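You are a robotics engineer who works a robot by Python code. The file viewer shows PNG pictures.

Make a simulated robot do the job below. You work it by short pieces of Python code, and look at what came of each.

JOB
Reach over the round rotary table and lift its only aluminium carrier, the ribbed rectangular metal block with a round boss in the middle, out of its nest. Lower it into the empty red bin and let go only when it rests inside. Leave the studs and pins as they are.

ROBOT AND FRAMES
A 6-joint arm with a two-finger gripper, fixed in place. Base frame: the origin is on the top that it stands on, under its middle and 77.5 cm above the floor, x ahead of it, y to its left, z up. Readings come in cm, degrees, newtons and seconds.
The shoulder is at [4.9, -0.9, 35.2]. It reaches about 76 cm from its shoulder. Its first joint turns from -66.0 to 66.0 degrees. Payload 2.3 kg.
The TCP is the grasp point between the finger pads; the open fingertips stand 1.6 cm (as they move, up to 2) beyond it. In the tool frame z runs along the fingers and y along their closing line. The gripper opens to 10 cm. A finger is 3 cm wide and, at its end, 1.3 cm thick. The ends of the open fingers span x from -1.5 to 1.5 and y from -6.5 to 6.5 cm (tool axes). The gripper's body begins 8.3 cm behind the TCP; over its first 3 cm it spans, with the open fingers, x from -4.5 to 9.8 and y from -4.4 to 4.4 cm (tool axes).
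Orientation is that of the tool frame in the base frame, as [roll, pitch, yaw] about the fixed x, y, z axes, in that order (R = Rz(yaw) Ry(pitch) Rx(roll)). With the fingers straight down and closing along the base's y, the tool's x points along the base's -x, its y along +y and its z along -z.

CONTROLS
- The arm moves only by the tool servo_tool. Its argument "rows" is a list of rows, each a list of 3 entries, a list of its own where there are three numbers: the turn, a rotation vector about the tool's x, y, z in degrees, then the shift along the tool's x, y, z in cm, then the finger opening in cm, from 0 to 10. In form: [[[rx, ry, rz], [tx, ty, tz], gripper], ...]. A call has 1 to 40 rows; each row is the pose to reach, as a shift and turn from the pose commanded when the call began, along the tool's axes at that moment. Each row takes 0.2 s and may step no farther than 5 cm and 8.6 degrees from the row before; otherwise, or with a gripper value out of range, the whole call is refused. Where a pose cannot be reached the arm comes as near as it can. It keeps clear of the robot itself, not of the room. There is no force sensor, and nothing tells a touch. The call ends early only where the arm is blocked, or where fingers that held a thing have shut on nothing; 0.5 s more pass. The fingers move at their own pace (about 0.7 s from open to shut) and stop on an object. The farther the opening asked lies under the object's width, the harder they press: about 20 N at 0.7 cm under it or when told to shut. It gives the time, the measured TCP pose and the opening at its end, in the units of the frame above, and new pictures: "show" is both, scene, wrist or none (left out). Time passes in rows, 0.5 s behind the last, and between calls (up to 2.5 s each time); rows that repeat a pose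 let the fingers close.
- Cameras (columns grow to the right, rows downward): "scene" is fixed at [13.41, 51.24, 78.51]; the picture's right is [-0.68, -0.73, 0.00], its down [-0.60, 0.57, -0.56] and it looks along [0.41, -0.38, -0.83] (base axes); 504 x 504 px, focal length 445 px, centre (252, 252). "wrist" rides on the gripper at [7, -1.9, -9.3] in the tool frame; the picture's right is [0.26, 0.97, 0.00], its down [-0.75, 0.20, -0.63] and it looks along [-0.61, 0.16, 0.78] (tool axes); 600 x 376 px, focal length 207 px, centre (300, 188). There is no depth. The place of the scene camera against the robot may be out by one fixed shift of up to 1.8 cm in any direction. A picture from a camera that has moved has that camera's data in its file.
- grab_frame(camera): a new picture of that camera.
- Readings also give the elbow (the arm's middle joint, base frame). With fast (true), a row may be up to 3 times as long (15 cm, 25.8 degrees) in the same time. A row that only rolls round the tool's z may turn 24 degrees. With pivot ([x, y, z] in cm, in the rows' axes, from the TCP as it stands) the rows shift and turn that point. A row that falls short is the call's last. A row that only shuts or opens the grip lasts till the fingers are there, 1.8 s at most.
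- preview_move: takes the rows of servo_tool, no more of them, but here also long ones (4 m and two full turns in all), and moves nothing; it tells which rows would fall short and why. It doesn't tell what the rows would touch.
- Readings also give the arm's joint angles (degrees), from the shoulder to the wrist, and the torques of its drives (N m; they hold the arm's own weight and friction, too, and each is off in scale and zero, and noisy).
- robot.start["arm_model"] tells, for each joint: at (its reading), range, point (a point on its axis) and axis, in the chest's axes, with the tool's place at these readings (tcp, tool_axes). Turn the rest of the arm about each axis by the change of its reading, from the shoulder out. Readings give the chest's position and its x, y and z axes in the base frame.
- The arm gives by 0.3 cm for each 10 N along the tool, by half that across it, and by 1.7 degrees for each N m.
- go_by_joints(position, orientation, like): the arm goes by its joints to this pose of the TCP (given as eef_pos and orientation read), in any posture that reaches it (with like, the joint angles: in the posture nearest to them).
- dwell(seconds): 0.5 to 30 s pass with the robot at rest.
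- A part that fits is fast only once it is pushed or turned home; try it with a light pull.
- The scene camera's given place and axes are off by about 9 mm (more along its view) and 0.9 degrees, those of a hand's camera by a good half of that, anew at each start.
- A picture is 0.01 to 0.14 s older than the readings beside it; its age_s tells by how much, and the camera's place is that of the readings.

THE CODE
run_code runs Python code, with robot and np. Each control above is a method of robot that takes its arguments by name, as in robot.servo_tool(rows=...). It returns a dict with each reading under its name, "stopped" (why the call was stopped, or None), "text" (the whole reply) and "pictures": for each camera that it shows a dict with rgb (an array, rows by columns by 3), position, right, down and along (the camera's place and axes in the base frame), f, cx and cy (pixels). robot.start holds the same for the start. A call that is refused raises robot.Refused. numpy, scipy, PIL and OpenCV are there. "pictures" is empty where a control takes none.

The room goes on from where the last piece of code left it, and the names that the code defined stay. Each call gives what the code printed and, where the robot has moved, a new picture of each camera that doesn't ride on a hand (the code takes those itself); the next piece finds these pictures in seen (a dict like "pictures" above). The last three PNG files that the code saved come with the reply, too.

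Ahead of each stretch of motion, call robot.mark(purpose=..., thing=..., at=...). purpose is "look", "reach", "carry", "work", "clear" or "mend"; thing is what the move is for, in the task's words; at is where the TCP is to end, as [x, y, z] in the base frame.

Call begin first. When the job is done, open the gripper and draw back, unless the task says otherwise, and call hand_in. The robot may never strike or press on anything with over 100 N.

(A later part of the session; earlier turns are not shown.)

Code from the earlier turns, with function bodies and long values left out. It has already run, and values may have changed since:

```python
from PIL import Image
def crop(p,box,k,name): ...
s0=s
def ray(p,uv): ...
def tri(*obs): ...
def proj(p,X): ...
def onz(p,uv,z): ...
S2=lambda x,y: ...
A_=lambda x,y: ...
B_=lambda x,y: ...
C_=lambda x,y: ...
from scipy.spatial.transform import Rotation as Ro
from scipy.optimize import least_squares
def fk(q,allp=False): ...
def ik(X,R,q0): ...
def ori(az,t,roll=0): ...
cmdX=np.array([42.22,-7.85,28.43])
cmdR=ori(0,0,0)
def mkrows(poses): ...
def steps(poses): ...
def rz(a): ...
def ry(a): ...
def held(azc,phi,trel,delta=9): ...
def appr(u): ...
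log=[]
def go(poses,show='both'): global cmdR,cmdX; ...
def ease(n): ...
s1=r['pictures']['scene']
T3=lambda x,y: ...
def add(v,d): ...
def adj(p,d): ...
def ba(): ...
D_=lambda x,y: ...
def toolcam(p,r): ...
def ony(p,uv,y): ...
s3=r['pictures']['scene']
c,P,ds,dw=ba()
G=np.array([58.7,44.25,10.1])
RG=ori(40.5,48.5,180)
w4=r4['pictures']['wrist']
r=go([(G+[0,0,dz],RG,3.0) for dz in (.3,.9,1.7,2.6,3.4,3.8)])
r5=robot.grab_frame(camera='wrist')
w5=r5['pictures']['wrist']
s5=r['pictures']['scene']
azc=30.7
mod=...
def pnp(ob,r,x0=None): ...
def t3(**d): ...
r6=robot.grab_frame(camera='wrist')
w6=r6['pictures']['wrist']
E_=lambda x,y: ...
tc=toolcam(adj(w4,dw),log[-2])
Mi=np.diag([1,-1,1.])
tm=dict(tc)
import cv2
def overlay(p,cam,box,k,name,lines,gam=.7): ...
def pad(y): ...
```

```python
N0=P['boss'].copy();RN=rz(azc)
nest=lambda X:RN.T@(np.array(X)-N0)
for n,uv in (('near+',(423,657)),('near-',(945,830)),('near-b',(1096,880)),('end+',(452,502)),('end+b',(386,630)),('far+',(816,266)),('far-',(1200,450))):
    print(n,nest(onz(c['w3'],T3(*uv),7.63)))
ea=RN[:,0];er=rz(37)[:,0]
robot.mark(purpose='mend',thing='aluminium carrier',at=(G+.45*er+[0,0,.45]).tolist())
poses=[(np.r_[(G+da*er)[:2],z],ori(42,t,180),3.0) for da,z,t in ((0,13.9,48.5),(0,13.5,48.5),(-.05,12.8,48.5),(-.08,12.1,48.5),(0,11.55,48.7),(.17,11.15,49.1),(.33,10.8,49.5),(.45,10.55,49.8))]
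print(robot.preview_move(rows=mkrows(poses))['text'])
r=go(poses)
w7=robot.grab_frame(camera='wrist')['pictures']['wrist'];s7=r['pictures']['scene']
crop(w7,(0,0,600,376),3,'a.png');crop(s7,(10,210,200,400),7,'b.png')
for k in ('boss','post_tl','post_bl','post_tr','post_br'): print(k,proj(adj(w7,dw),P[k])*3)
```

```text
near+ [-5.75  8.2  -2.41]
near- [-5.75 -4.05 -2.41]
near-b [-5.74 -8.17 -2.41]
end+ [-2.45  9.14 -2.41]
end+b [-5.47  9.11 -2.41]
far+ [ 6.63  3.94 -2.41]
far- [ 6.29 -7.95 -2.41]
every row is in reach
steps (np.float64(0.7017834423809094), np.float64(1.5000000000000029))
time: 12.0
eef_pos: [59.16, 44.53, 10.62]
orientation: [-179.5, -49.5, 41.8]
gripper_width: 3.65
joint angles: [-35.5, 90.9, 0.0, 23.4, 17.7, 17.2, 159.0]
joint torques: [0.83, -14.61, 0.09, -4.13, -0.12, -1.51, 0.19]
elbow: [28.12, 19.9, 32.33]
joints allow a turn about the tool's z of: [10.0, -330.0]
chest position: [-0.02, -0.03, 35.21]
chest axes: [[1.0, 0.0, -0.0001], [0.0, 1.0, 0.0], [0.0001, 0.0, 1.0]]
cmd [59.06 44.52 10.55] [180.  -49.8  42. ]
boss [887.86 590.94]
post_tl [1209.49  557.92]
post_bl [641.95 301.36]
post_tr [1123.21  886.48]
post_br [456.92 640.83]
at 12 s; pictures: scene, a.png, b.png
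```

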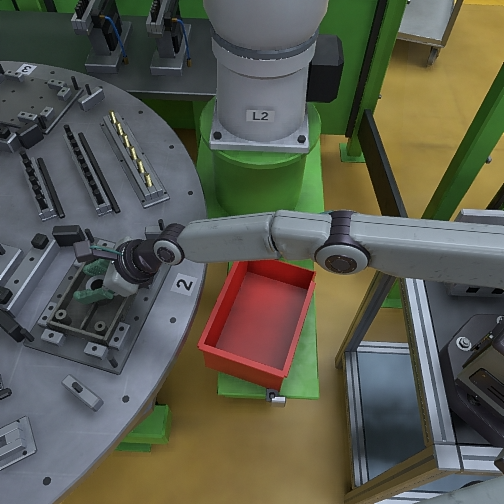

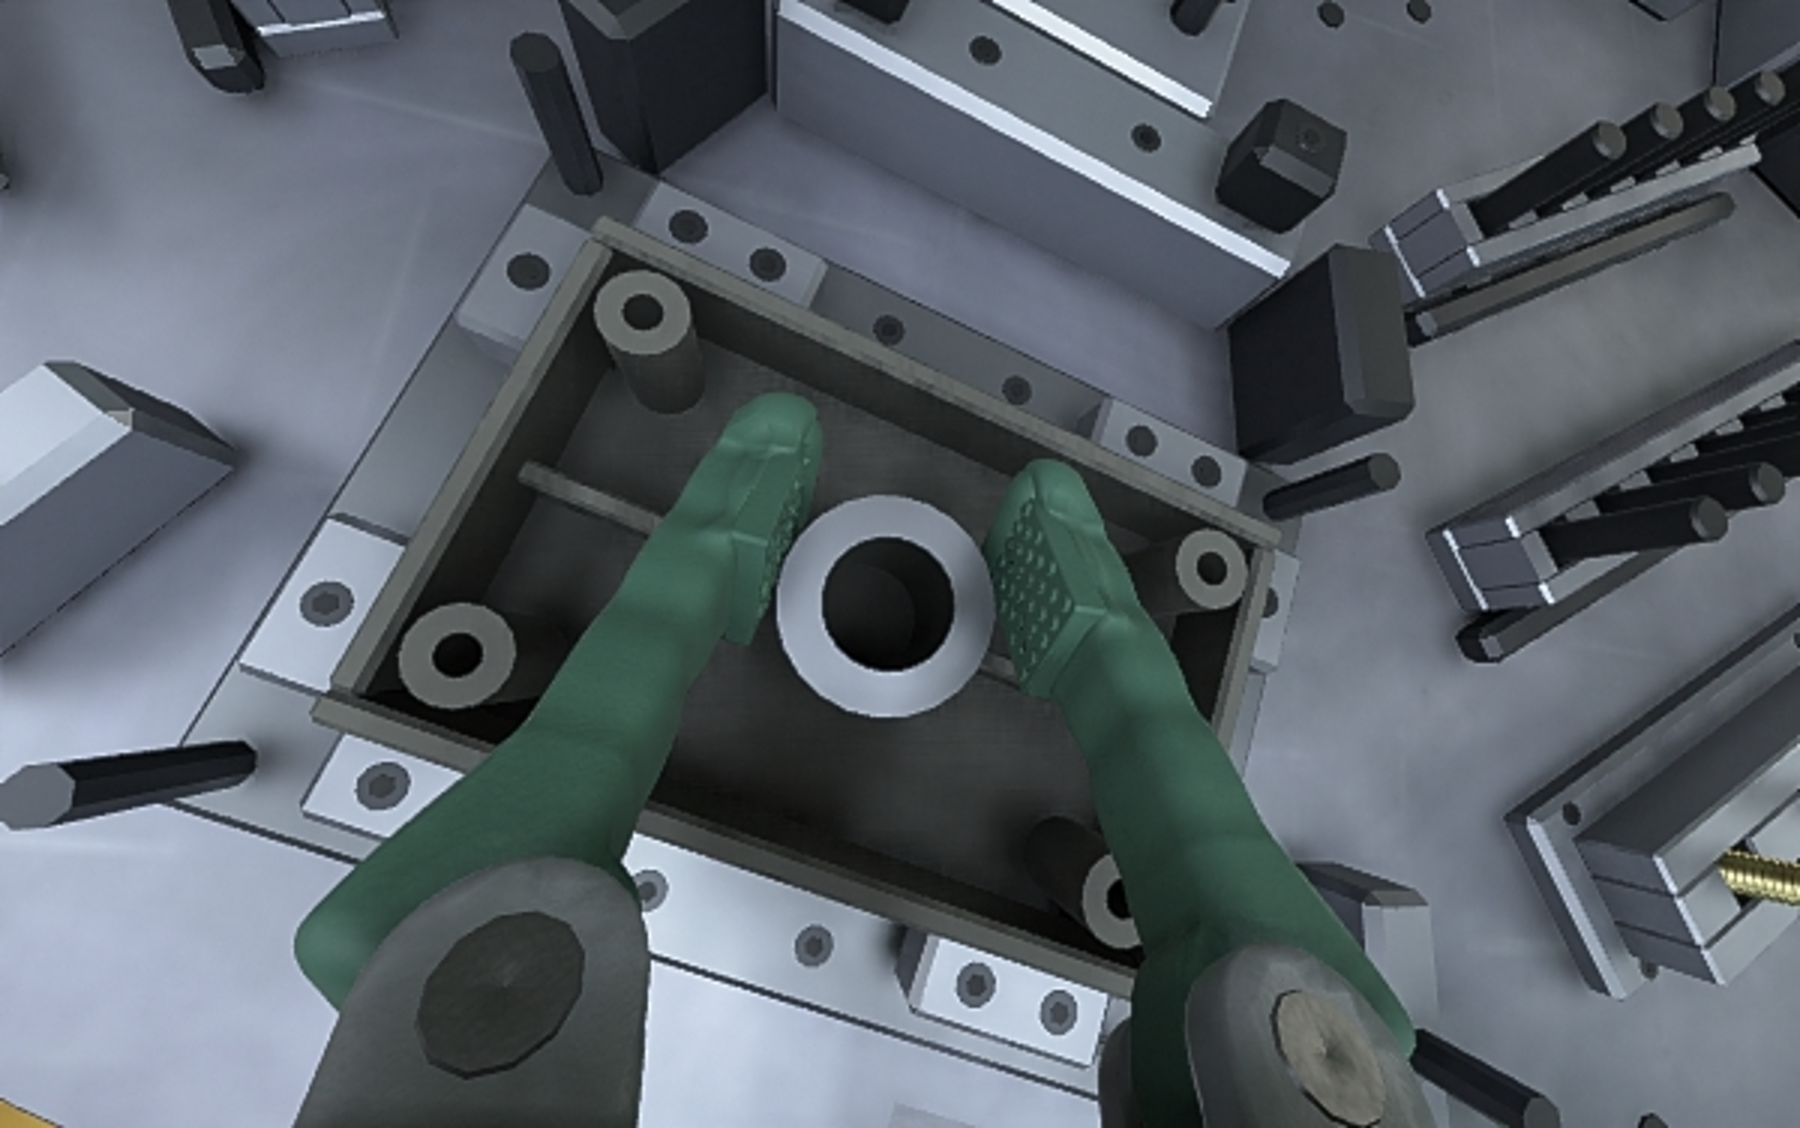

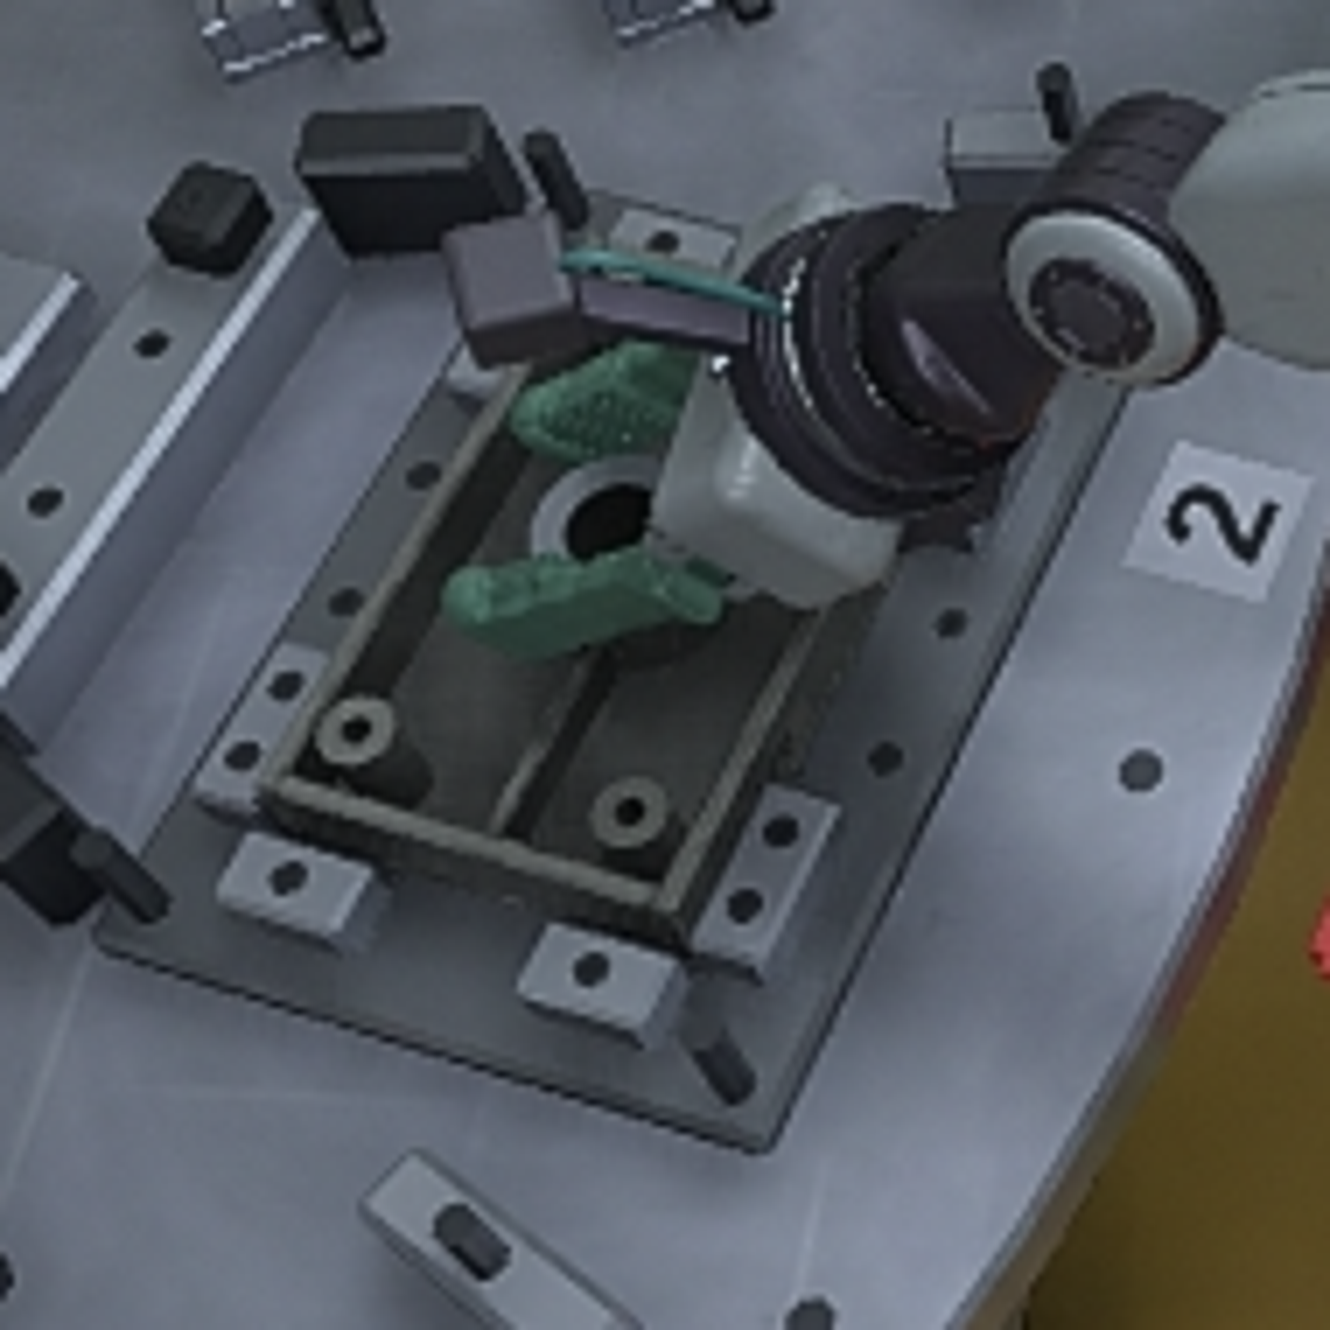

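```python
t7,R7=pnp([(adj(w7,dw),t3(boss=(888,604),post_tl=(1212,569),post_bl=(643,311),post_br=(457,654),c_bl=(600,214),c_tl=(1282,533),c_br=(310,720),rib_l=(521,471)))],log[-1])
for k,uv in t3(e1=(528,271),e2=(326,604),f1=(687,226),f4=(1207,471),bl1=(1058,1012),bl4=(383,785)).items(): print(k,proj(adj(w7,dw),P[k])-uv)
for t in (42,43,44,45): print(t,*ik(t7-.55*rz(41)[:,0]+[0,0,-.1],ori(41,t,180),[-36,90,0,30,10,15,165]))
```

```text
boss top [58.44 43.92 10.05] rpy [ 0.32 -0.36 30.69] rms 0.33 | boss in tool [-1.05 -0.03 -0.34] up in tool [ 0.76 -0.   -0.65] | tcp in carrier [0.93 0.16 0.57]
  lower tip ball in carrier [ 0.89  2.3  -0.82]
  lower tip ball in carrier [ 1.72 -1.82 -0.83]
  bottom corners [[58.8, 53.9, 5.9], [67.4, 39.5, 5.8], [49.5, 48.4, 5.9], [58.1, 34.0, 5.8]]
e1 [ 1.04 -0.07]
e2 [1.   0.11]
f1 [ 1.47 -0.17]
f4 [ 1.1  -0.16]
bl1 [2.04 0.75]
bl4 [0.95 0.74]
42 [-35.9   92.8    0.    16.08   6.95  29.43 170.15] 3.1149966793232064e-11
43 [-35.88  90.12   0.    22.71   8.44  24.52 168.57] 3.637999557187962e-14
44 [-35.85  88.68   0.    26.64   9.97  21.1  166.99] 3.0486905566186014e-14
45 [-35.83  87.64   0.    29.67  11.79  18.17 165.13] 3.6571743330169905e-11
at 12 s; pictures: none, as the robot has not moved
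```

```python
Bo=np.array([58.47,43.88,10.05])
G2=Bo-.6*rz(41)[:,0];G2[2]=10.03;RG2=ori(41,44,180);print(G2)
Xa=cmdX.copy()
robot.mark(purpose='mend',thing='aluminium carrier',at=G2.tolist())
poses=[(Xa,cmdR,5.0)]+[(Xa+(G2-Xa)*np.array([u,u,v]),ori(42-u,49.8-5.8*v,180),5.0) for u,v in ((.35,.2),(.75,.55),(.97,.87),(1,1))]+[(G2,RG2,3.0)]
print(robot.preview_move(rows=mkrows(poses))['text'])
r=go(poses)
w8=robot.grab_frame(camera='wrist')['pictures']['wrist'];s8=r['pictures']['scene']
crop(w8,(0,0,600,376),3,'a.png');crop(s8,(10,210,200,400),7,'b.png')
```

```text
[58.02 43.49 10.03]
every row is in reach
steps (np.float64(0.6149239424114843), np.float64(2.0690295460264574))
time: 14.3
eef_pos: [58.07, 43.5, 10.07]
orientation: [-179.8, -44.0, 41.0]
gripper_width: 4.22
joint angles: [-35.7, 88.5, 0.0, 26.7, 11.1, 21.3, 165.8]
joint torques: [1.66, -11.77, 0.37, -2.89, -0.06, -0.85, 0.04]
elbow: [28.11, 20.06, 33.31]
joints allow a turn about the tool's z of: [0.0, -340.0]
chest position: [-0.02, -0.03, 35.21]
chest axes: [[1.0, 0.0, 0.0], [0.0, 1.0, 0.0], [0.0, 0.0, 1.0]]
cmd [58.02 43.49 10.03] [180. -44.  41.]
at 14 s; pictures: scene, a.png, b.png
```

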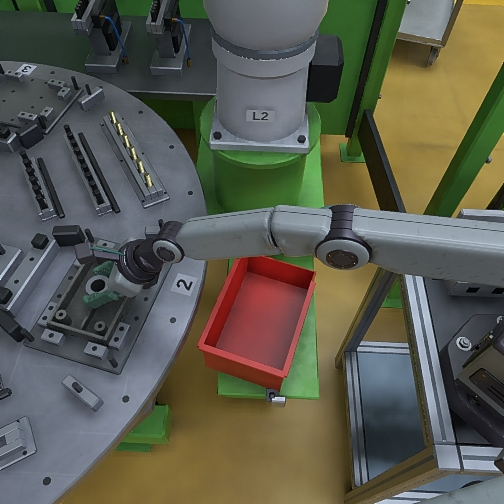

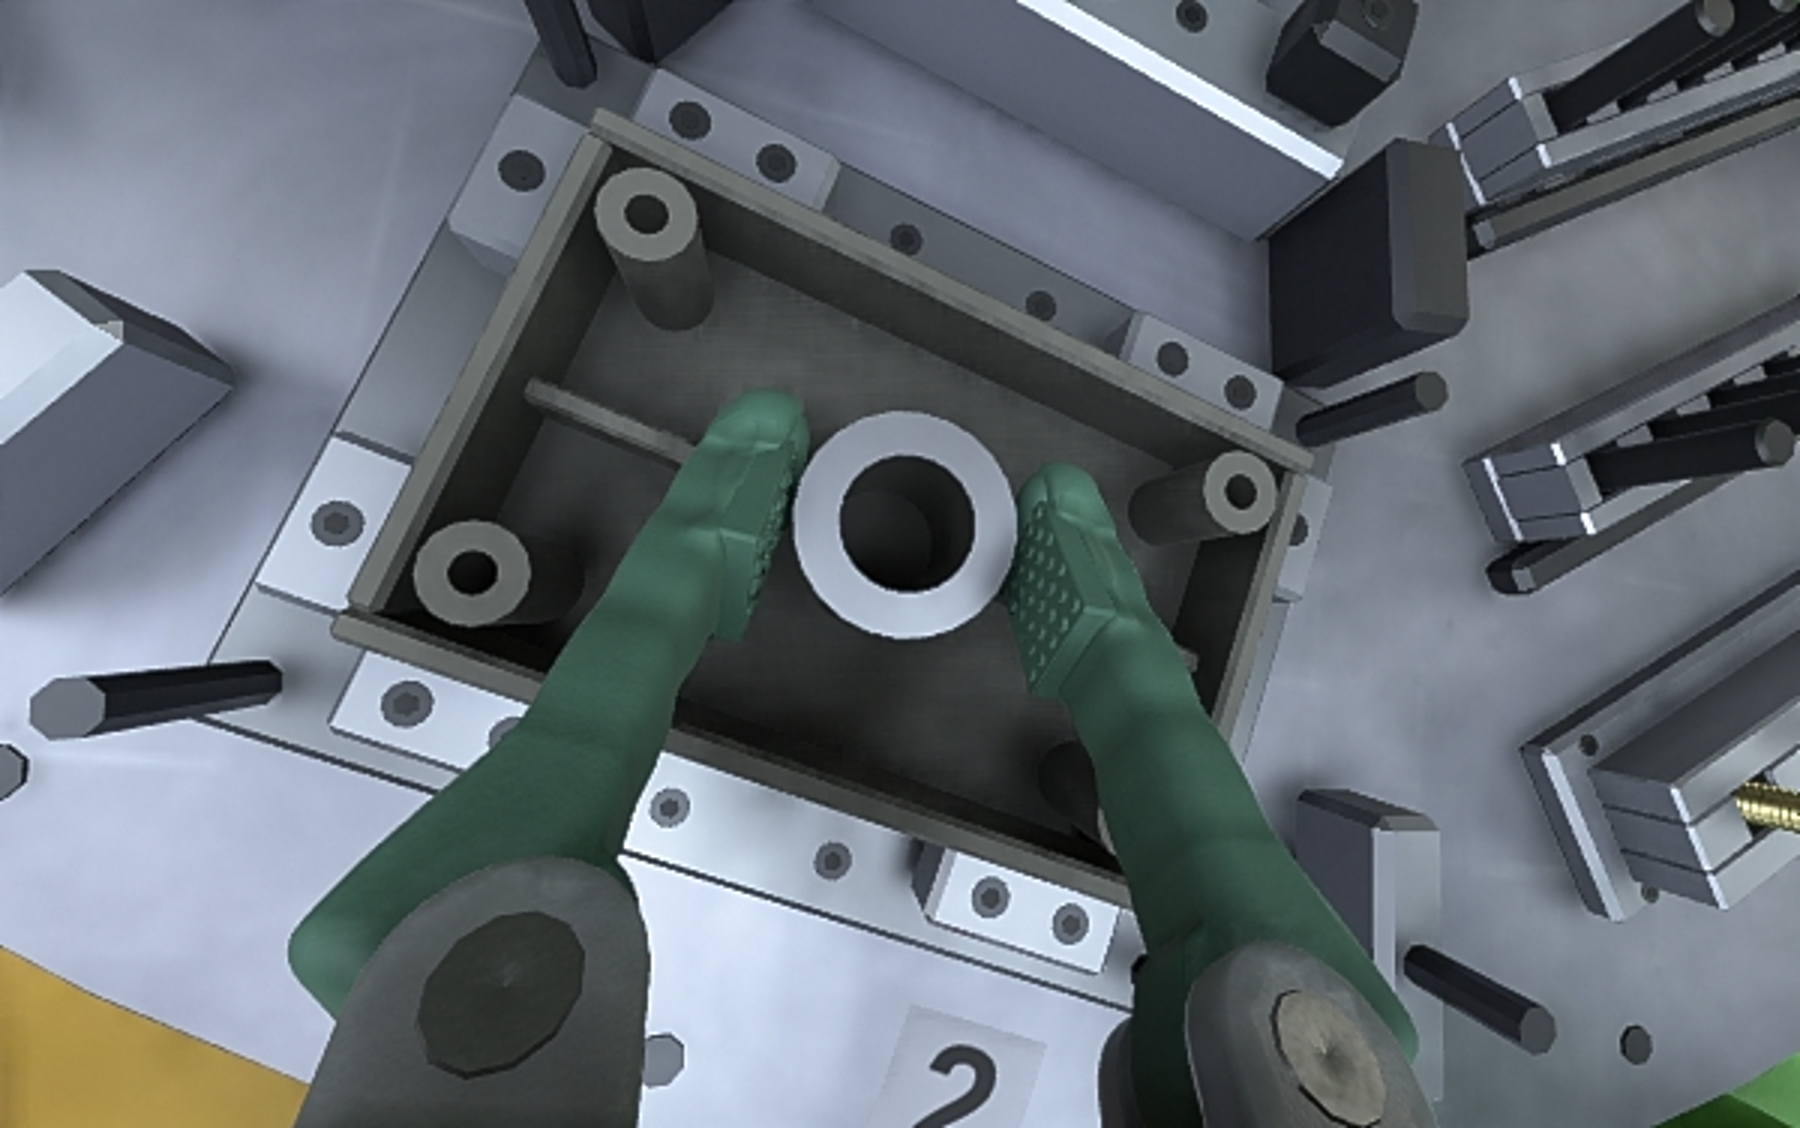

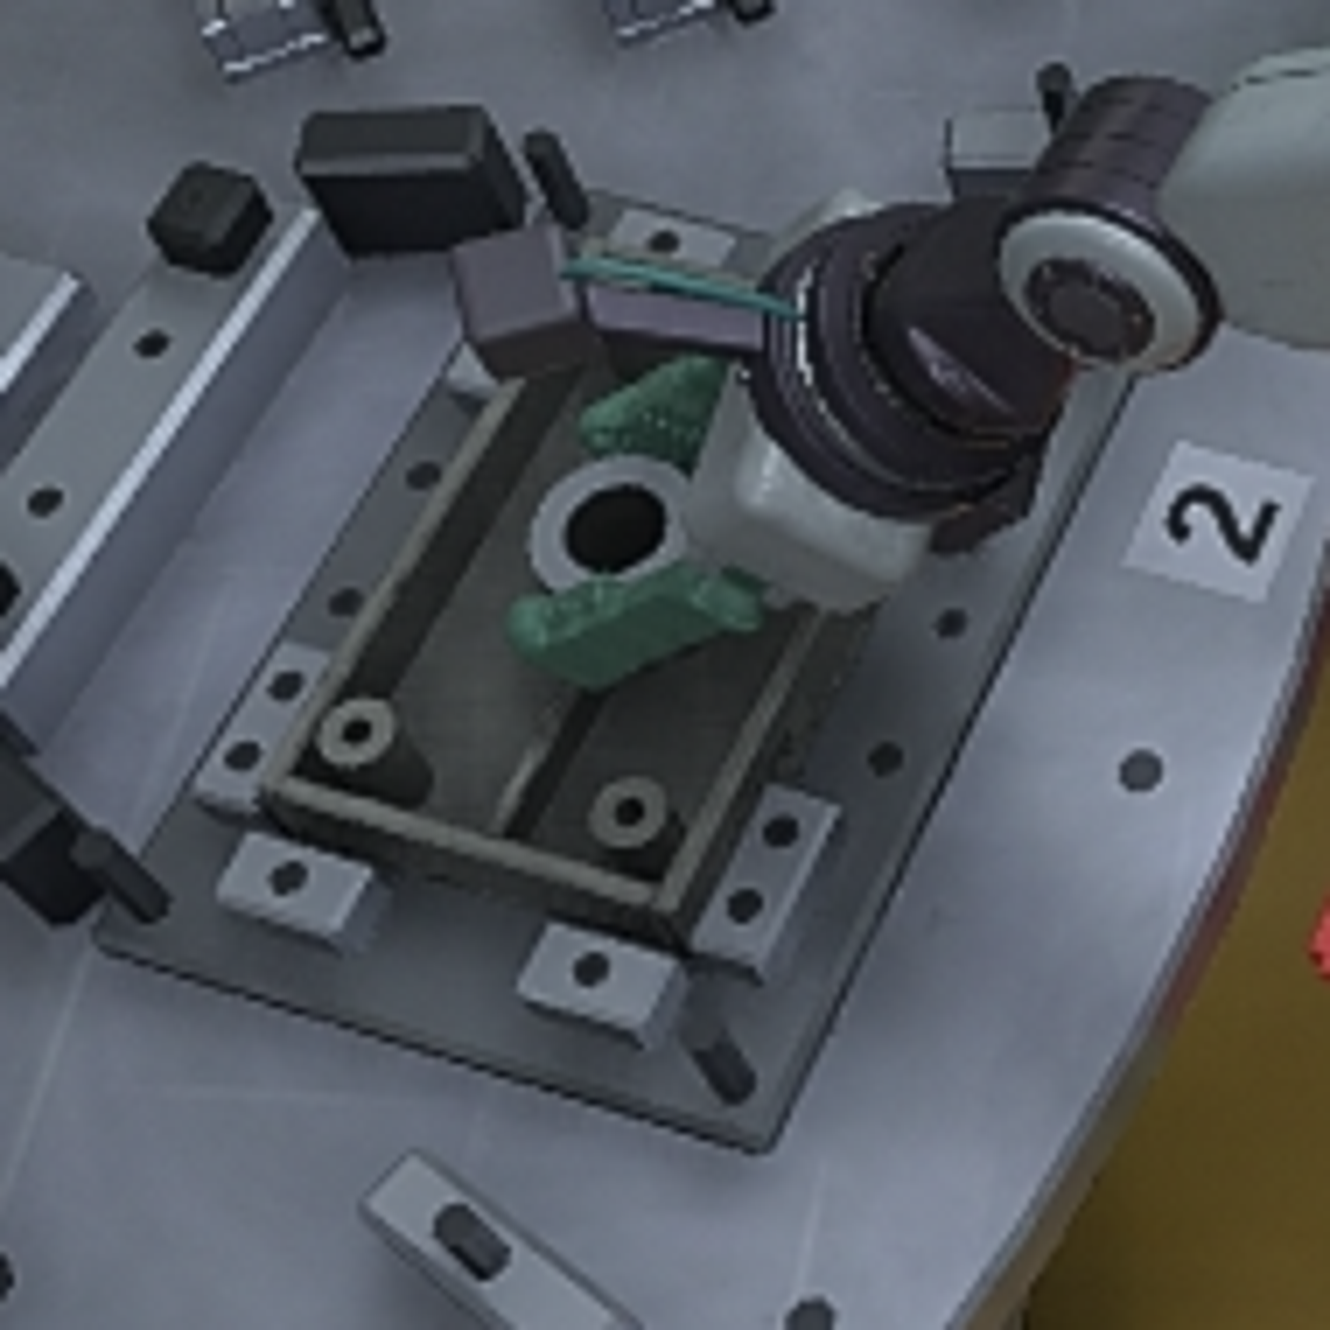

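```python
pnp([(adj(w8,dw),t3(boss=(907,523),post_tl=(1240,492),post_bl=(646,213),post_br=(472,573),c_bl=(599,108),c_tl=(1314,454),c_br=(330,637),rib_l=(528,388)))],log[-1])
robot.mark(purpose='carry',thing='aluminium carrier',at=[41,21.5,-5])
off=RN@[.1,.08,0]
poses=[(G2+off*min(1,dz/.9)+[0,0,dz],RG2,3.0) for dz in (.3,.9,1.7,2.6,3.4,3.8)]
print(robot.preview_move(rows=mkrows(poses))['text'])
r=go(poses)
w9=robot.grab_frame(camera='wrist')['pictures']['wrist'];s9=r['pictures']['scene']
crop(w9,(0,0,600,376),3,'a.png');crop(s9,(10,210,200,400),7,'b.png')
```

```text
boss top [58.42 43.78 10.06] rpy [ 0.15  0.54 30.88] rms 0.45 | boss in tool [0.32 0.02 0.32] up in tool [ 0.7   0.   -0.71] | tcp in carrier [-0.45 -0.06  0.01]
  lower tip ball in carrier [-0.56  2.05 -1.41]
  lower tip ball in carrier [ 0.19 -2.08 -1.4 ]
  bottom corners [[58.7, 53.8, 5.8], [67.3, 39.3, 5.8], [49.4, 48.2, 5.9], [58.1, 33.8, 5.9]]
every row is in reach
steps (np.float64(0.9000000000000004), np.float64(0.0))
time: 15.8
eef_pos: [58.04, 43.65, 13.88]
orientation: [-179.8, -43.9, 41.2]
gripper_width: 4.22
joint angles: [-35.8, 81.6, 0.0, 32.9, 10.4, 22.0, 166.6]
joint torques: [-0.04, -15.1, 0.34, -5.15, 0.16, -1.49, 0.19]
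elbow: [28.28, 20.09, 36.91]
joints allow a turn about the tool's z of: [0.0, -340.0]
chest position: [-0.02, -0.03, 35.21]
chest axes: [[1.0, 0.0, -0.0001], [0.0, 1.0, -0.0001], [0.0001, 0.0001, 1.0]]
cmd [58.06 43.61 13.83] [180. -44.  41.]
at 16 s; pictures: scene, a.png, b.png
```

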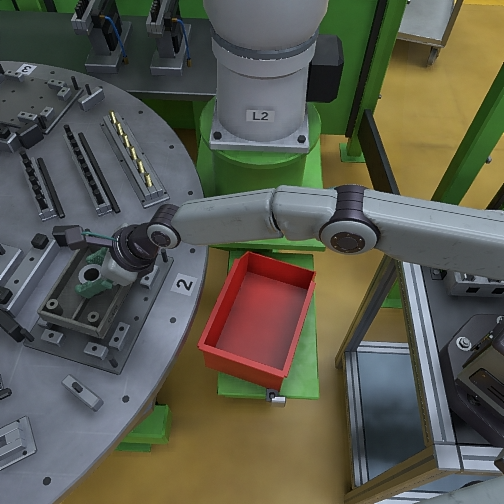

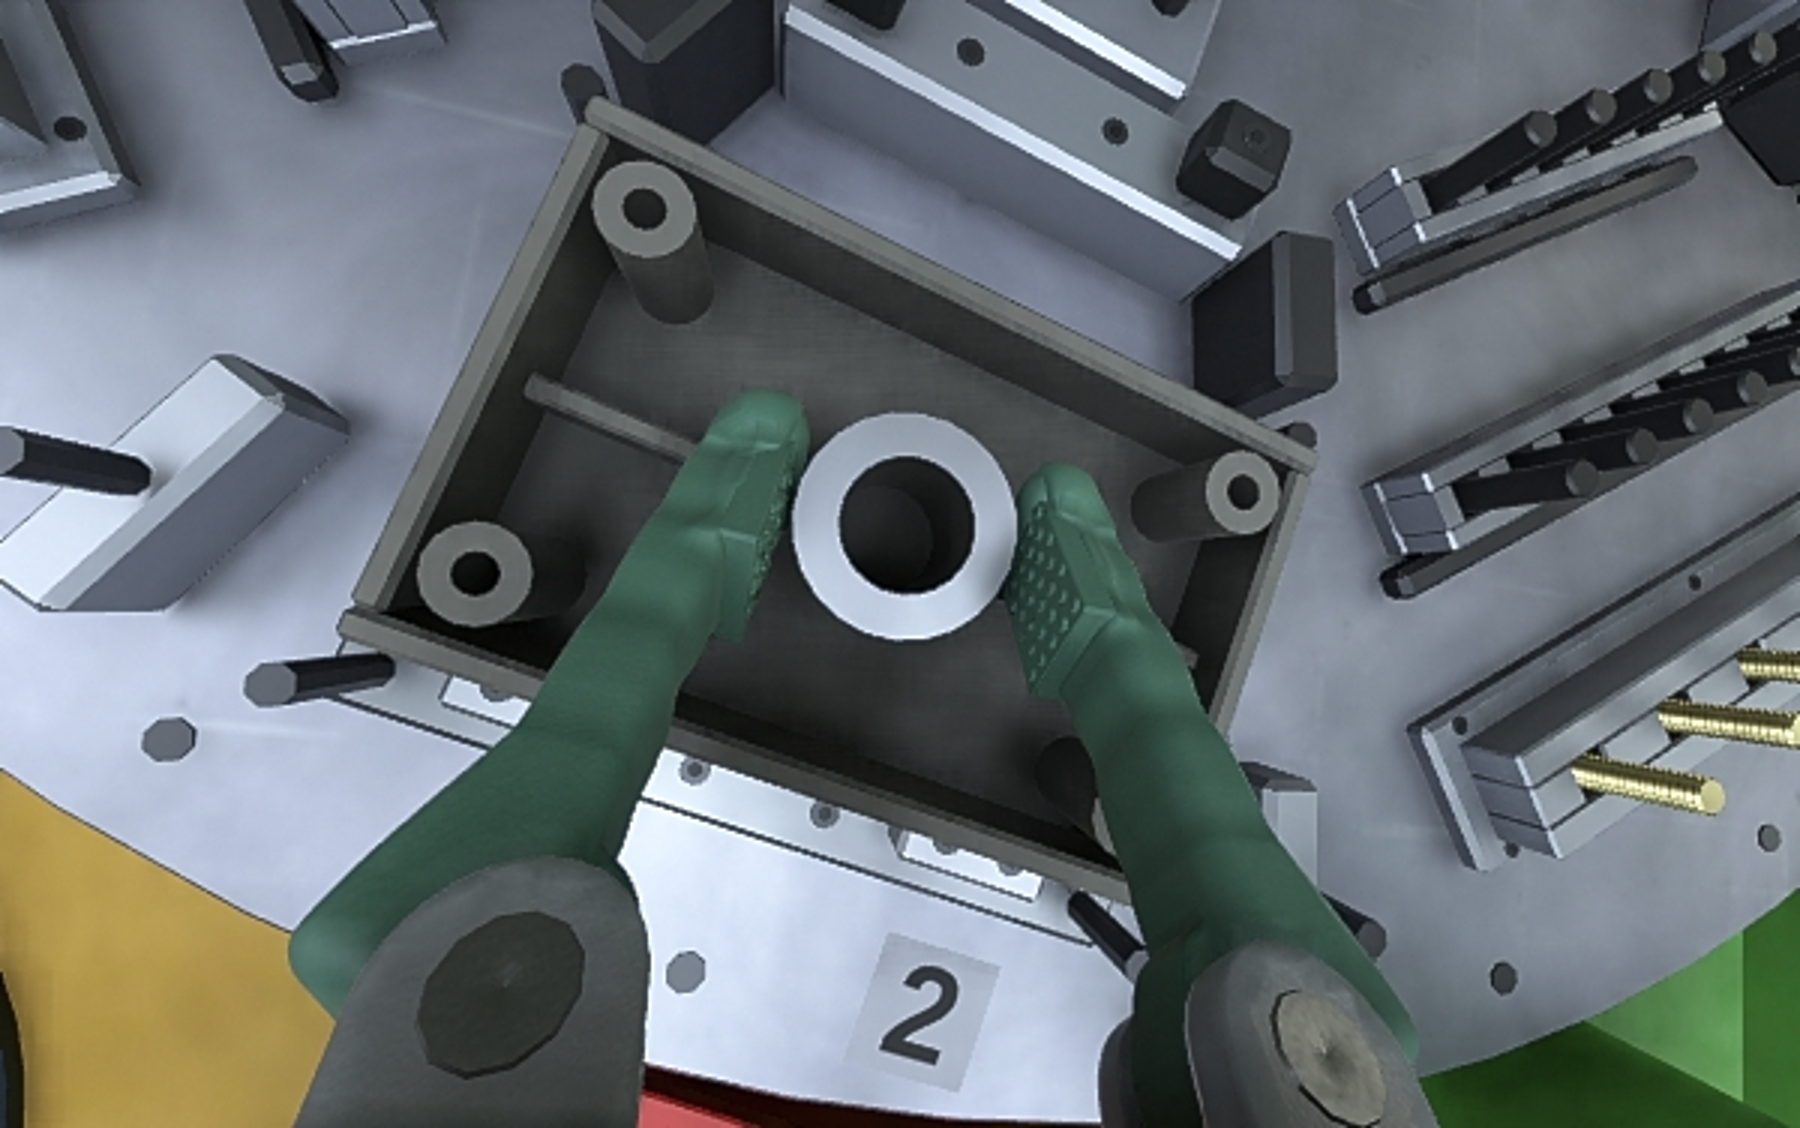

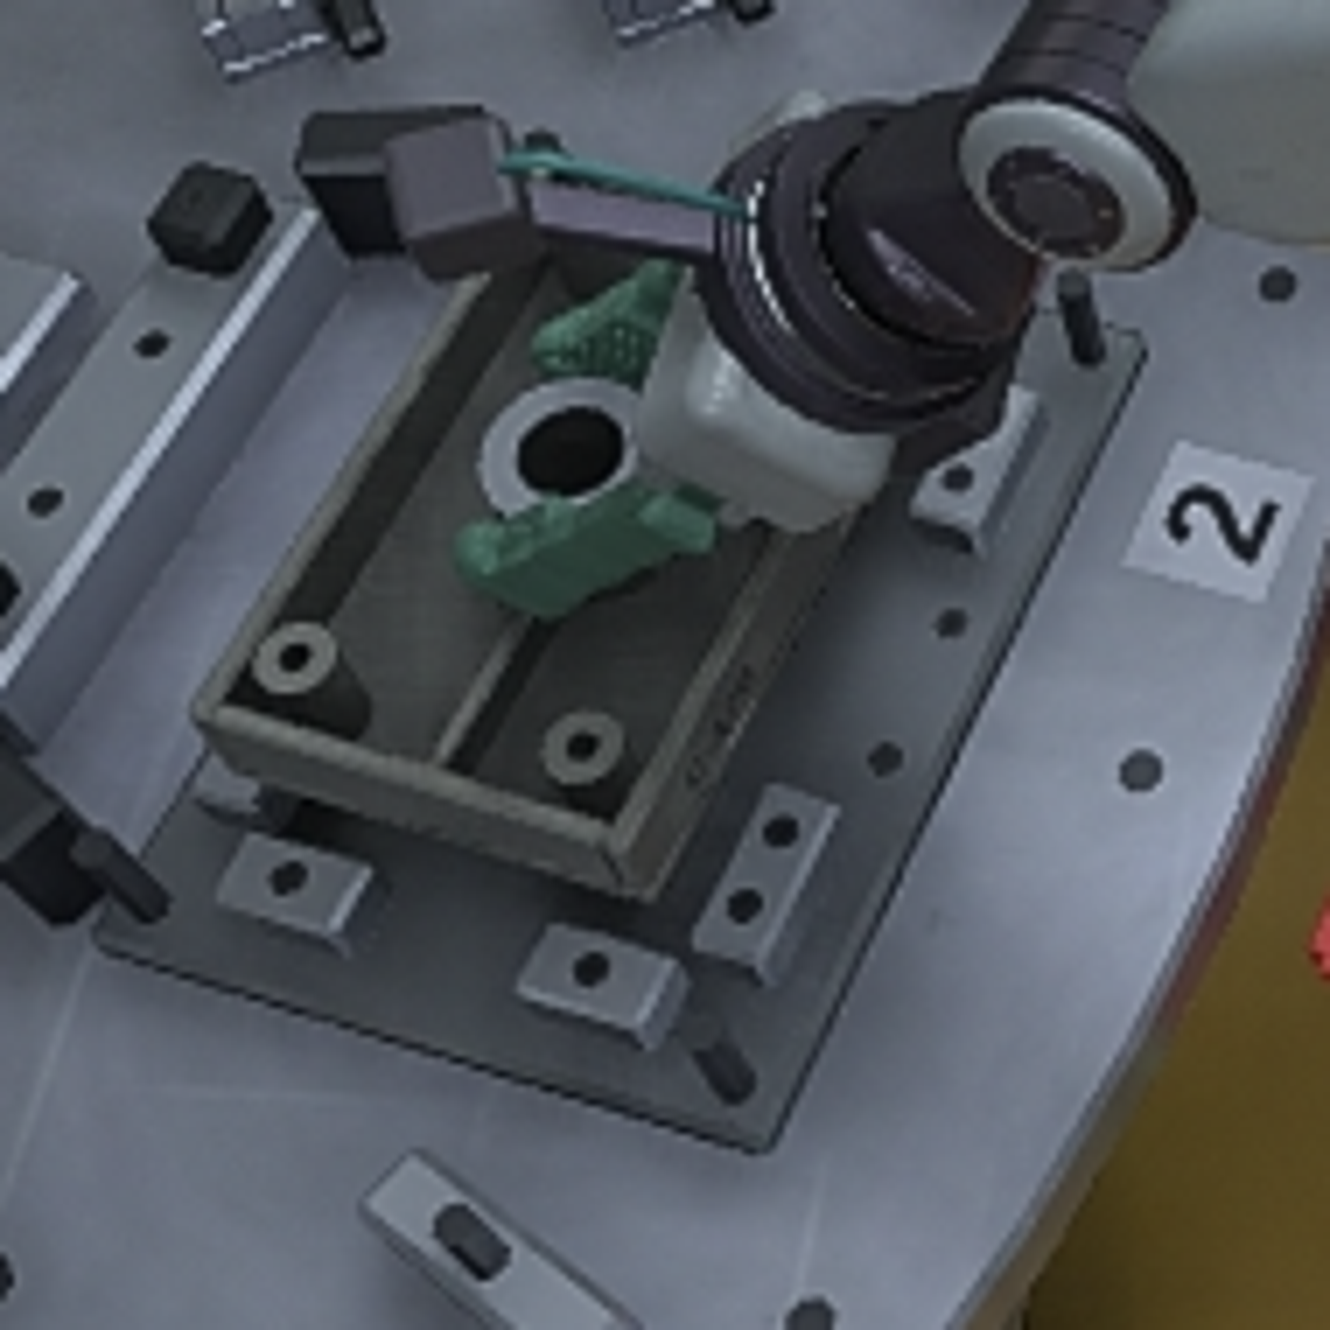

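```python
t9,R9=pnp([(adj(w9,dw),t3(boss=(907,525),post_tl=(1243,493),post_bl=(644,208),post_br=(475,573),c_bl=(592,94),c_tl=(1320,453),c_br=(336,635),rib_l=(528,383)))],log[-1])
BC=(P['bin_in_bl']+P['bin_in_br']+P['bin_front_l']+P['bin_front_r'])/4;BC[2]=0;azb=28.1;RB=rz(azb)
binf=lambda X:RB.T@(np.array(X)-BC)
print(BC)
for k in P:
    if k.startswith('bin'): print(k,binf(P[k]))
for z in (-8.5,-9,-9.5): print(z,binf(onz(c['w0'],B_(760,637),z)),binf(onz(c['w0'],B_(135,765),z)),binf(onz(c['w1'],T3(444,414),z)),binf(onz(c['w1'],T3(178,0),z)),binf(onz(c['s'],C_(541,290),z)),binf(onz(c['s'],C_(285,897),z)))
print('outer',binf(tri((c['s'],C_(798,1255)),(c['w0'],B_(935,145)))[0]))
print('table edge',[binf(onz(c['w2'],T3(*p),4.65)) for p in ((700,835),(900,880),(1100,897))])
for n,a,b in (('pin1',T3(435,500),T3(168,715)),('pin2',T3(1270,712),T3(1467,984)),('pin3',T3(1218,328),T3(1337,424))): print(n,tri((c['w2'],a),(c['w3'],b)))
def rect(z,x0=-4.5,x1=4.5,y=4.4): return [[x0,-y,z],[x1,-y,z],[x1,y,z],[x0,y,z]]
L=[(rect(-8.3),(255,0,0)),(rect(-11.3),(255,255,0)),([[-4.5,-2,-8.3],[-4.5,2,-8.3],[-4.5,2,-11.3],[-4.5,-2,-11.3]],(0,255,255))]
overlay(s0,toolcam(adj(s0,ds),robot.start),(355,10,455,110),13,'a.png',L)
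overlay(s9,toolcam(adj(s9,ds),log[-1]),(80,205,180,305),13,'b.png',L)
```

```text
boss top [58.56 43.85 13.81] rpy [ 0.6  -1.84 30.71] rms 0.39 | boss in tool [0.33 0.19 0.42] up in tool [ 0.67  0.   -0.74] | tcp in carrier [-0.55  0.09  0.08]
  lower tip ball in carrier [-0.73  2.19 -1.35]
  lower tip ball in carrier [ 0.04 -1.94 -1.34]
  bottom corners [[59.0, 53.9, 9.9], [67.6, 39.5, 9.7], [49.7, 48.4, 9.5], [58.3, 34.0, 9.4]]
[40.14 21.11  0.  ]
bin_in_bl [ 7.39 12.39  2.03]
bin_in_br [-7.36 12.33  2.07]
bin_front_l [  7.55 -12.39  -3.12]
bin_front_r [ -7.58 -12.33  -3.29]
bin_lip_l [ 7.62 -6.73  1.92]
bin_lip_r [-7.5  -6.66  2.16]
bin_floor_fl [  7.4  -11.07  -9.33]
-8.5 [ 7.23 12.14 -8.5 ] [  7.22 -10.46  -8.5 ] [ -7.15 -10.66  -8.5 ] [-7.03  6.38 -8.5 ] [  7.15 -10.63  -8.5 ] [ 7.27  8.56 -8.5 ]
-9 [ 7.51 12.55 -9.  ] [  7.5 -10.3  -9. ] [ -7.29 -10.82  -9.  ] [-7.18  6.43 -9.  ] [  7.24 -10.92  -9.  ] [ 7.37  8.39 -9.  ]
-9.5 [ 7.79 12.95 -9.5 ] [  7.78 -10.14  -9.5 ] [ -7.44 -10.99  -9.5 ] [-7.32  6.48 -9.5 ] [  7.34 -11.21  -9.5 ] [ 7.46  8.21 -9.5 ]
outer [-7.71 12.74 -8.95]
table edge [array([10.98, 11.24,  4.65]), array([11.84,  3.5 ,  4.65]), array([13.82, -4.72,  4.65])]
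pin1 (array([46.46, 49.39,  9.35]), [0.02, 0.02])
pin2 (array([62.59, 27.64, 10.07]), [0.02, 0.02])
pin3 (array([70.44, 38.93,  9.42]), [0.0, 0.0])
at 16 s; pictures: a.png, b.png
```

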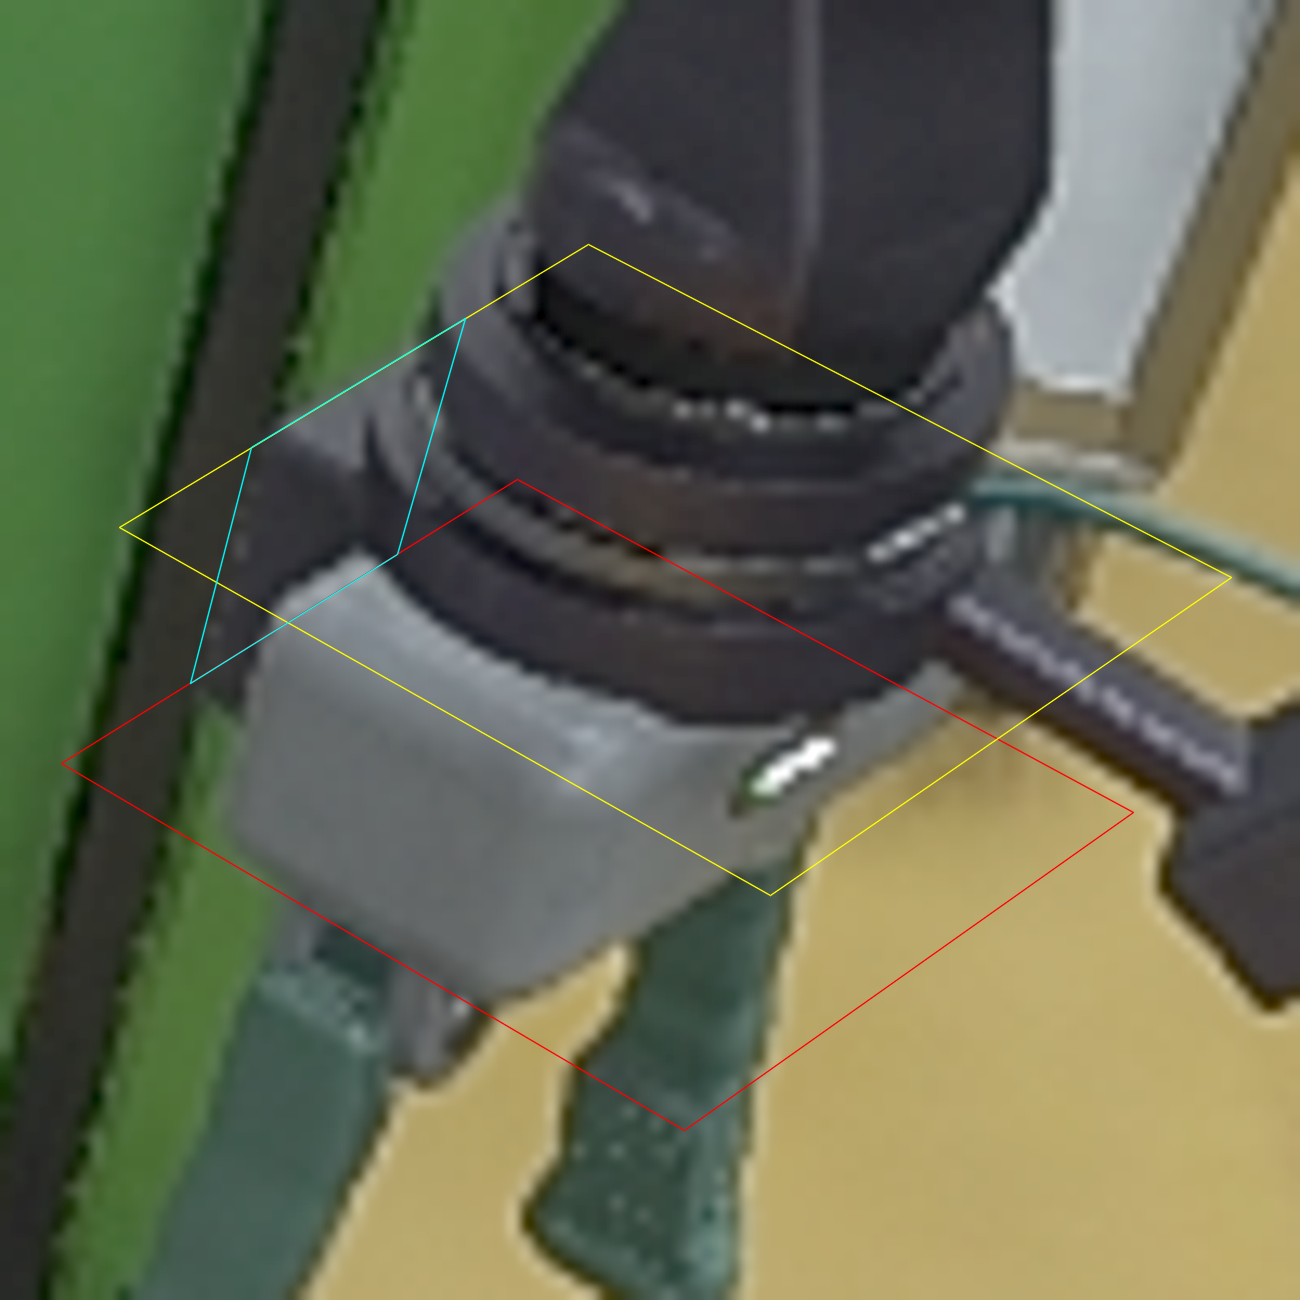

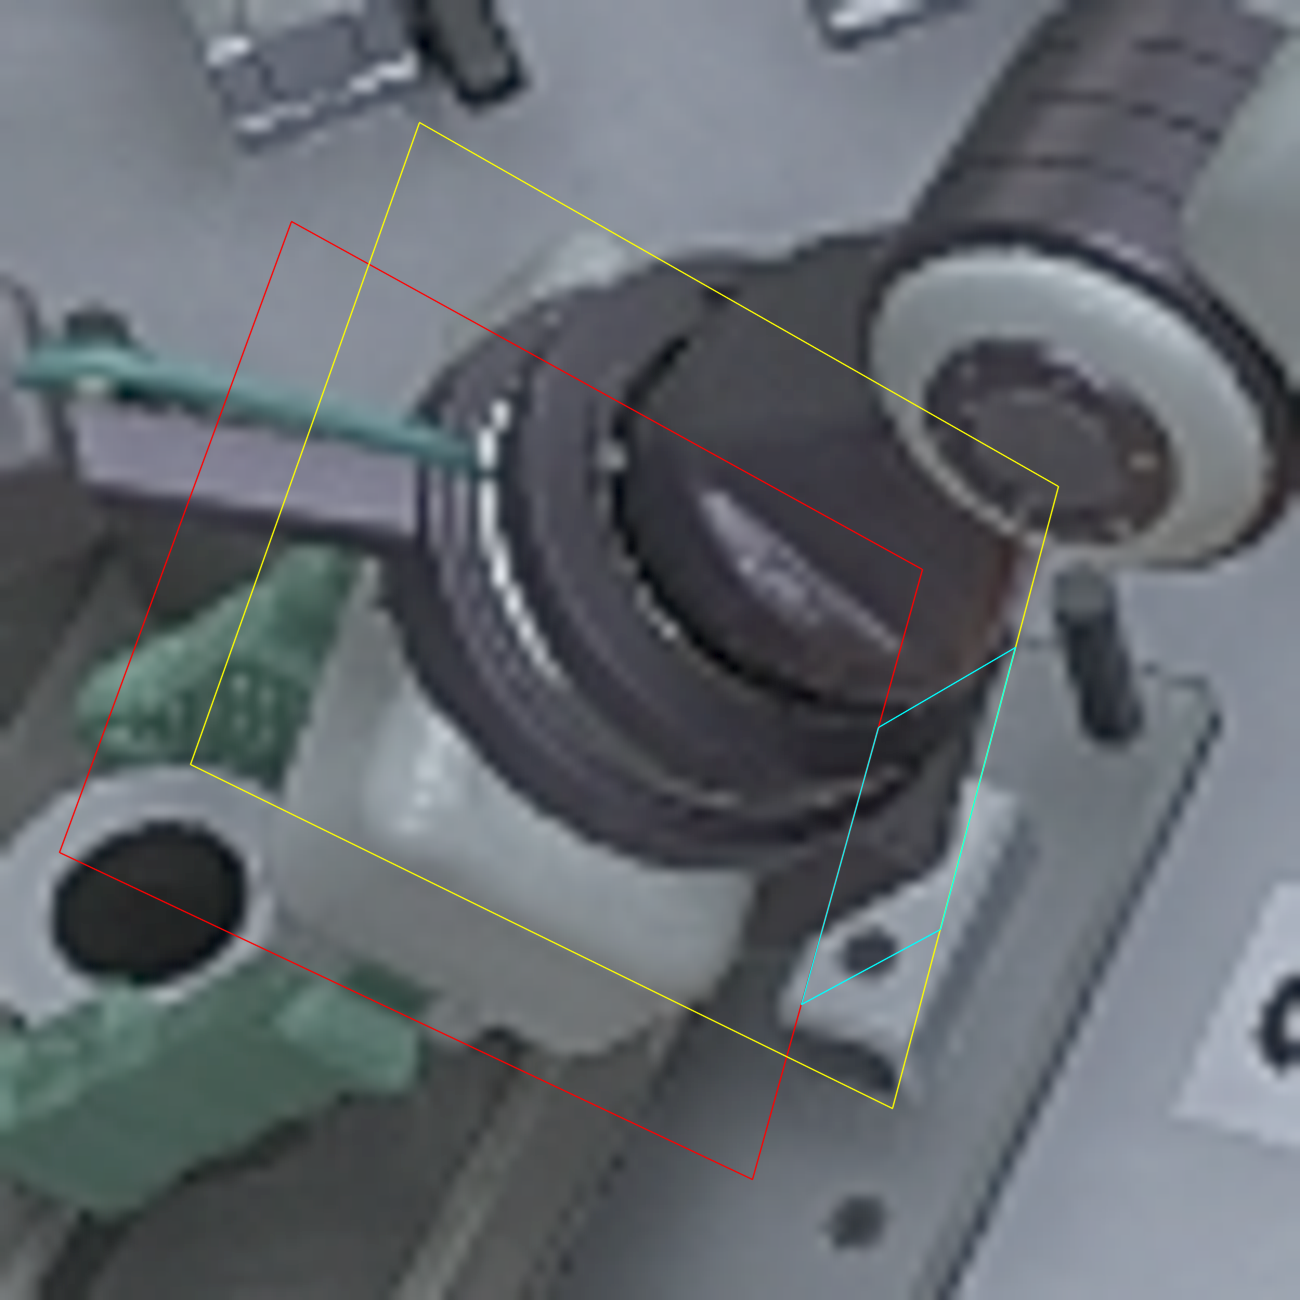

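```python
def Rof(r): return Ro.from_euler('xyz',r['orientation'],degrees=True).as_matrix()
Rtc=Rof(log[-1]).T@R9; ttc=Rof(log[-1]).T@(t9-log[-1]['eef_pos'])
Xe=BC+RB@[.8,0,9.3];Re=RB@ry(20)@Rtc.T
from scipy.spatial.transform import Slerp
sl=Slerp([0,1],Ro.from_matrix([cmdR,Re]))
X0=cmdX.copy()
ctrl=[X0,X0+[-.5,-.6,6],Xe+[2.5,3,9.5],Xe]
bez=lambda u:(1-u)**3*ctrl[0]+3*u*(1-u)**2*ctrl[1]+3*u*u*(1-u)*ctrl[2]+u**3*ctrl[3]
poses=[(bez(u),sl(3*u*u-2*u**3).as_matrix(),3.0) for u in ease(18)]
q=log[-1]['joint angles']
def corners(X,R): return np.array([X+R@(ttc+Rtc@[a*5.4,b*8.4,z]) for z in (-4.2,-1.1) for a in (1,-1) for b in (1,-1)])
for X,R,g in poses:
    q,e=ik(X,R,q);cb=np.array([binf(x) for x in corners(X,R)])
    print(X,q,round(e,2),'zmin',cb[:,2].min().round(1),'u',cb[:,0].min().round(1),cb[:,0].max().round(1))
print(steps(poses),robot.preview_move(rows=mkrows(poses))['text'])
```

```text
[58.   43.53 14.25] [-35.85  80.41   0.    34.86   9.95  21.18 167.01] 0.0 zmin 9.7 u 21.2 32.7
[57.72 43.18 15.07] [-35.72  77.61   0.    39.02  10.68  20.17 166.21] 0.0 zmin 10.6 u 20.8 32.3
[57.16 42.45 15.89] [-35.46  73.85   0.    45.12  12.09  18.66 164.68] 0.0 zmin 11.5 u 19.9 31.4
[56.36 41.42 16.55] [-35.07  69.93   0.    51.76  14.02  17.15 162.6 ] 0.0 zmin 12.2 u 18.7 30.1
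[55.38 40.15 17.04] [-34.58  66.05   0.    58.52  16.4   15.81 160.  ] 0.0 zmin 12.5 u 17.2 28.6
[54.24 38.67 17.38] [-33.97  62.34   0.    65.19  19.19  14.68 156.93] 0.0 zmin 12.7 u 15.4 26.8
[52.97 37.03 17.54] [-33.26  58.87   0.    71.65  22.34  13.74 153.42] 0.0 zmin 12.7 u 13.4 24.9
[51.62 35.27 17.55] [-32.45  55.7    0.    77.83  25.83  12.96 149.47] 0.0 zmin 12.5 u 11.3 22.8
[50.2  33.45 17.38] [-31.56  52.9    0.    83.68  29.7   12.26 145.03] 0.0 zmin 12.2 u 9.1 20.5
[48.77 31.59 17.04] [-30.58  50.53   0.    89.18  34.1   11.58 139.96] 0.0 zmin 11.7 u 6.8 18.3
[47.35 29.76 16.53] [-29.55  48.63   0.    94.27  39.35  10.87 133.93] 0.0 zmin 11.0 u 4.6 16.1
[45.97 27.99 15.84] [-28.49  47.28   0.    98.94  45.98  10.09 126.43] 0.0 zmin 10.2 u 2.5 13.9
[44.67 26.32 14.98] [-27.42  46.52   0.   103.12  54.88   9.27 116.59] 0.0 zmin 9.2 u 0.5 11.9
[43.49 24.81 13.94] [-26.38  46.43   0.   106.77  67.23   8.53 103.25] 0.0 zmin 8.0 u -1.3 10.0
[42.46 23.49 12.72] [-25.43  47.05   0.   109.81  83.85   8.15  85.63] 0.0 zmin 6.7 u -2.8 8.4
[41.6  22.42 11.31] [-24.6   48.42   0.   112.15 103.3    8.55  65.24] 0.0 zmin 5.3 u -4.1 7.1
[41.05 21.73  9.98] [-24.04  50.19   0.   113.52 118.93   9.7   48.9 ] 0.0 zmin 3.9 u -4.9 6.3
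[40.84 21.48  9.3 ] [-23.83  51.22   0.   113.93 125.29  10.49  42.24] 0.0 zmin 3.2 u -5.2 6.0
(np.float64(2.377343387114853), np.float64(1.997728213502651)) every row is in reach
at 16 s; pictures: scene
```

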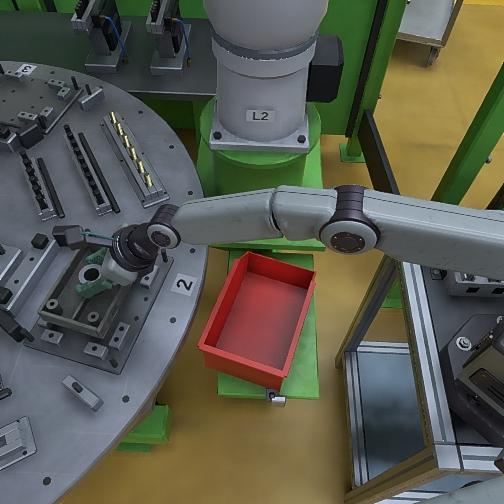

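```python
v=np.array([.4,.8]+[1.05]*9+[1,.9,.8,.7,.6,.55,.5,.5,.45,.3]);us=np.cumsum(v)/v.sum()
poses=[(bez(u),sl(min(1,3*u*u-2*u**3)).as_matrix(),3.0) for u in us]
robot.mark(purpose='carry',thing='aluminium carrier',at=[40.4,21.3,-4.5])
r=go(poses)
w10=robot.grab_frame(camera='wrist')['pictures']['wrist'];s10=r['pictures']['scene']
crop(w10,(0,0,600,376),3,'a.png');crop(s10,(160,200,380,420),6,'b.png')
```

```text
steps (np.float64(2.428379036126942), np.float64(2.043565251713058))
time: 20.5
eef_pos: [40.99, 21.35, 9.42]
orientation: [-176.3, -22.1, 36.5]
gripper_width: 4.22
joint angles: [-23.7, 51.0, 0.0, 113.8, 123.4, 10.1, 44.1]
joint torques: [-0.52, -10.74, 0.44, -1.27, 0.01, 0.57, 0.18]
elbow: [27.11, 11.92, 51.93]
joints allow a turn about the tool's z of: [130.0, -220.0]
chest position: [-0.02, -0.03, 35.21]
chest axes: [[1.0, 0.0, -0.0001], [0.0, 1.0, 0.0], [0.0001, 0.0, 1.0]]
cmd [40.84 21.48  9.3 ] [-176.21  -22.25   36.69]
at 20 s; pictures: scene, a.png, b.png
```

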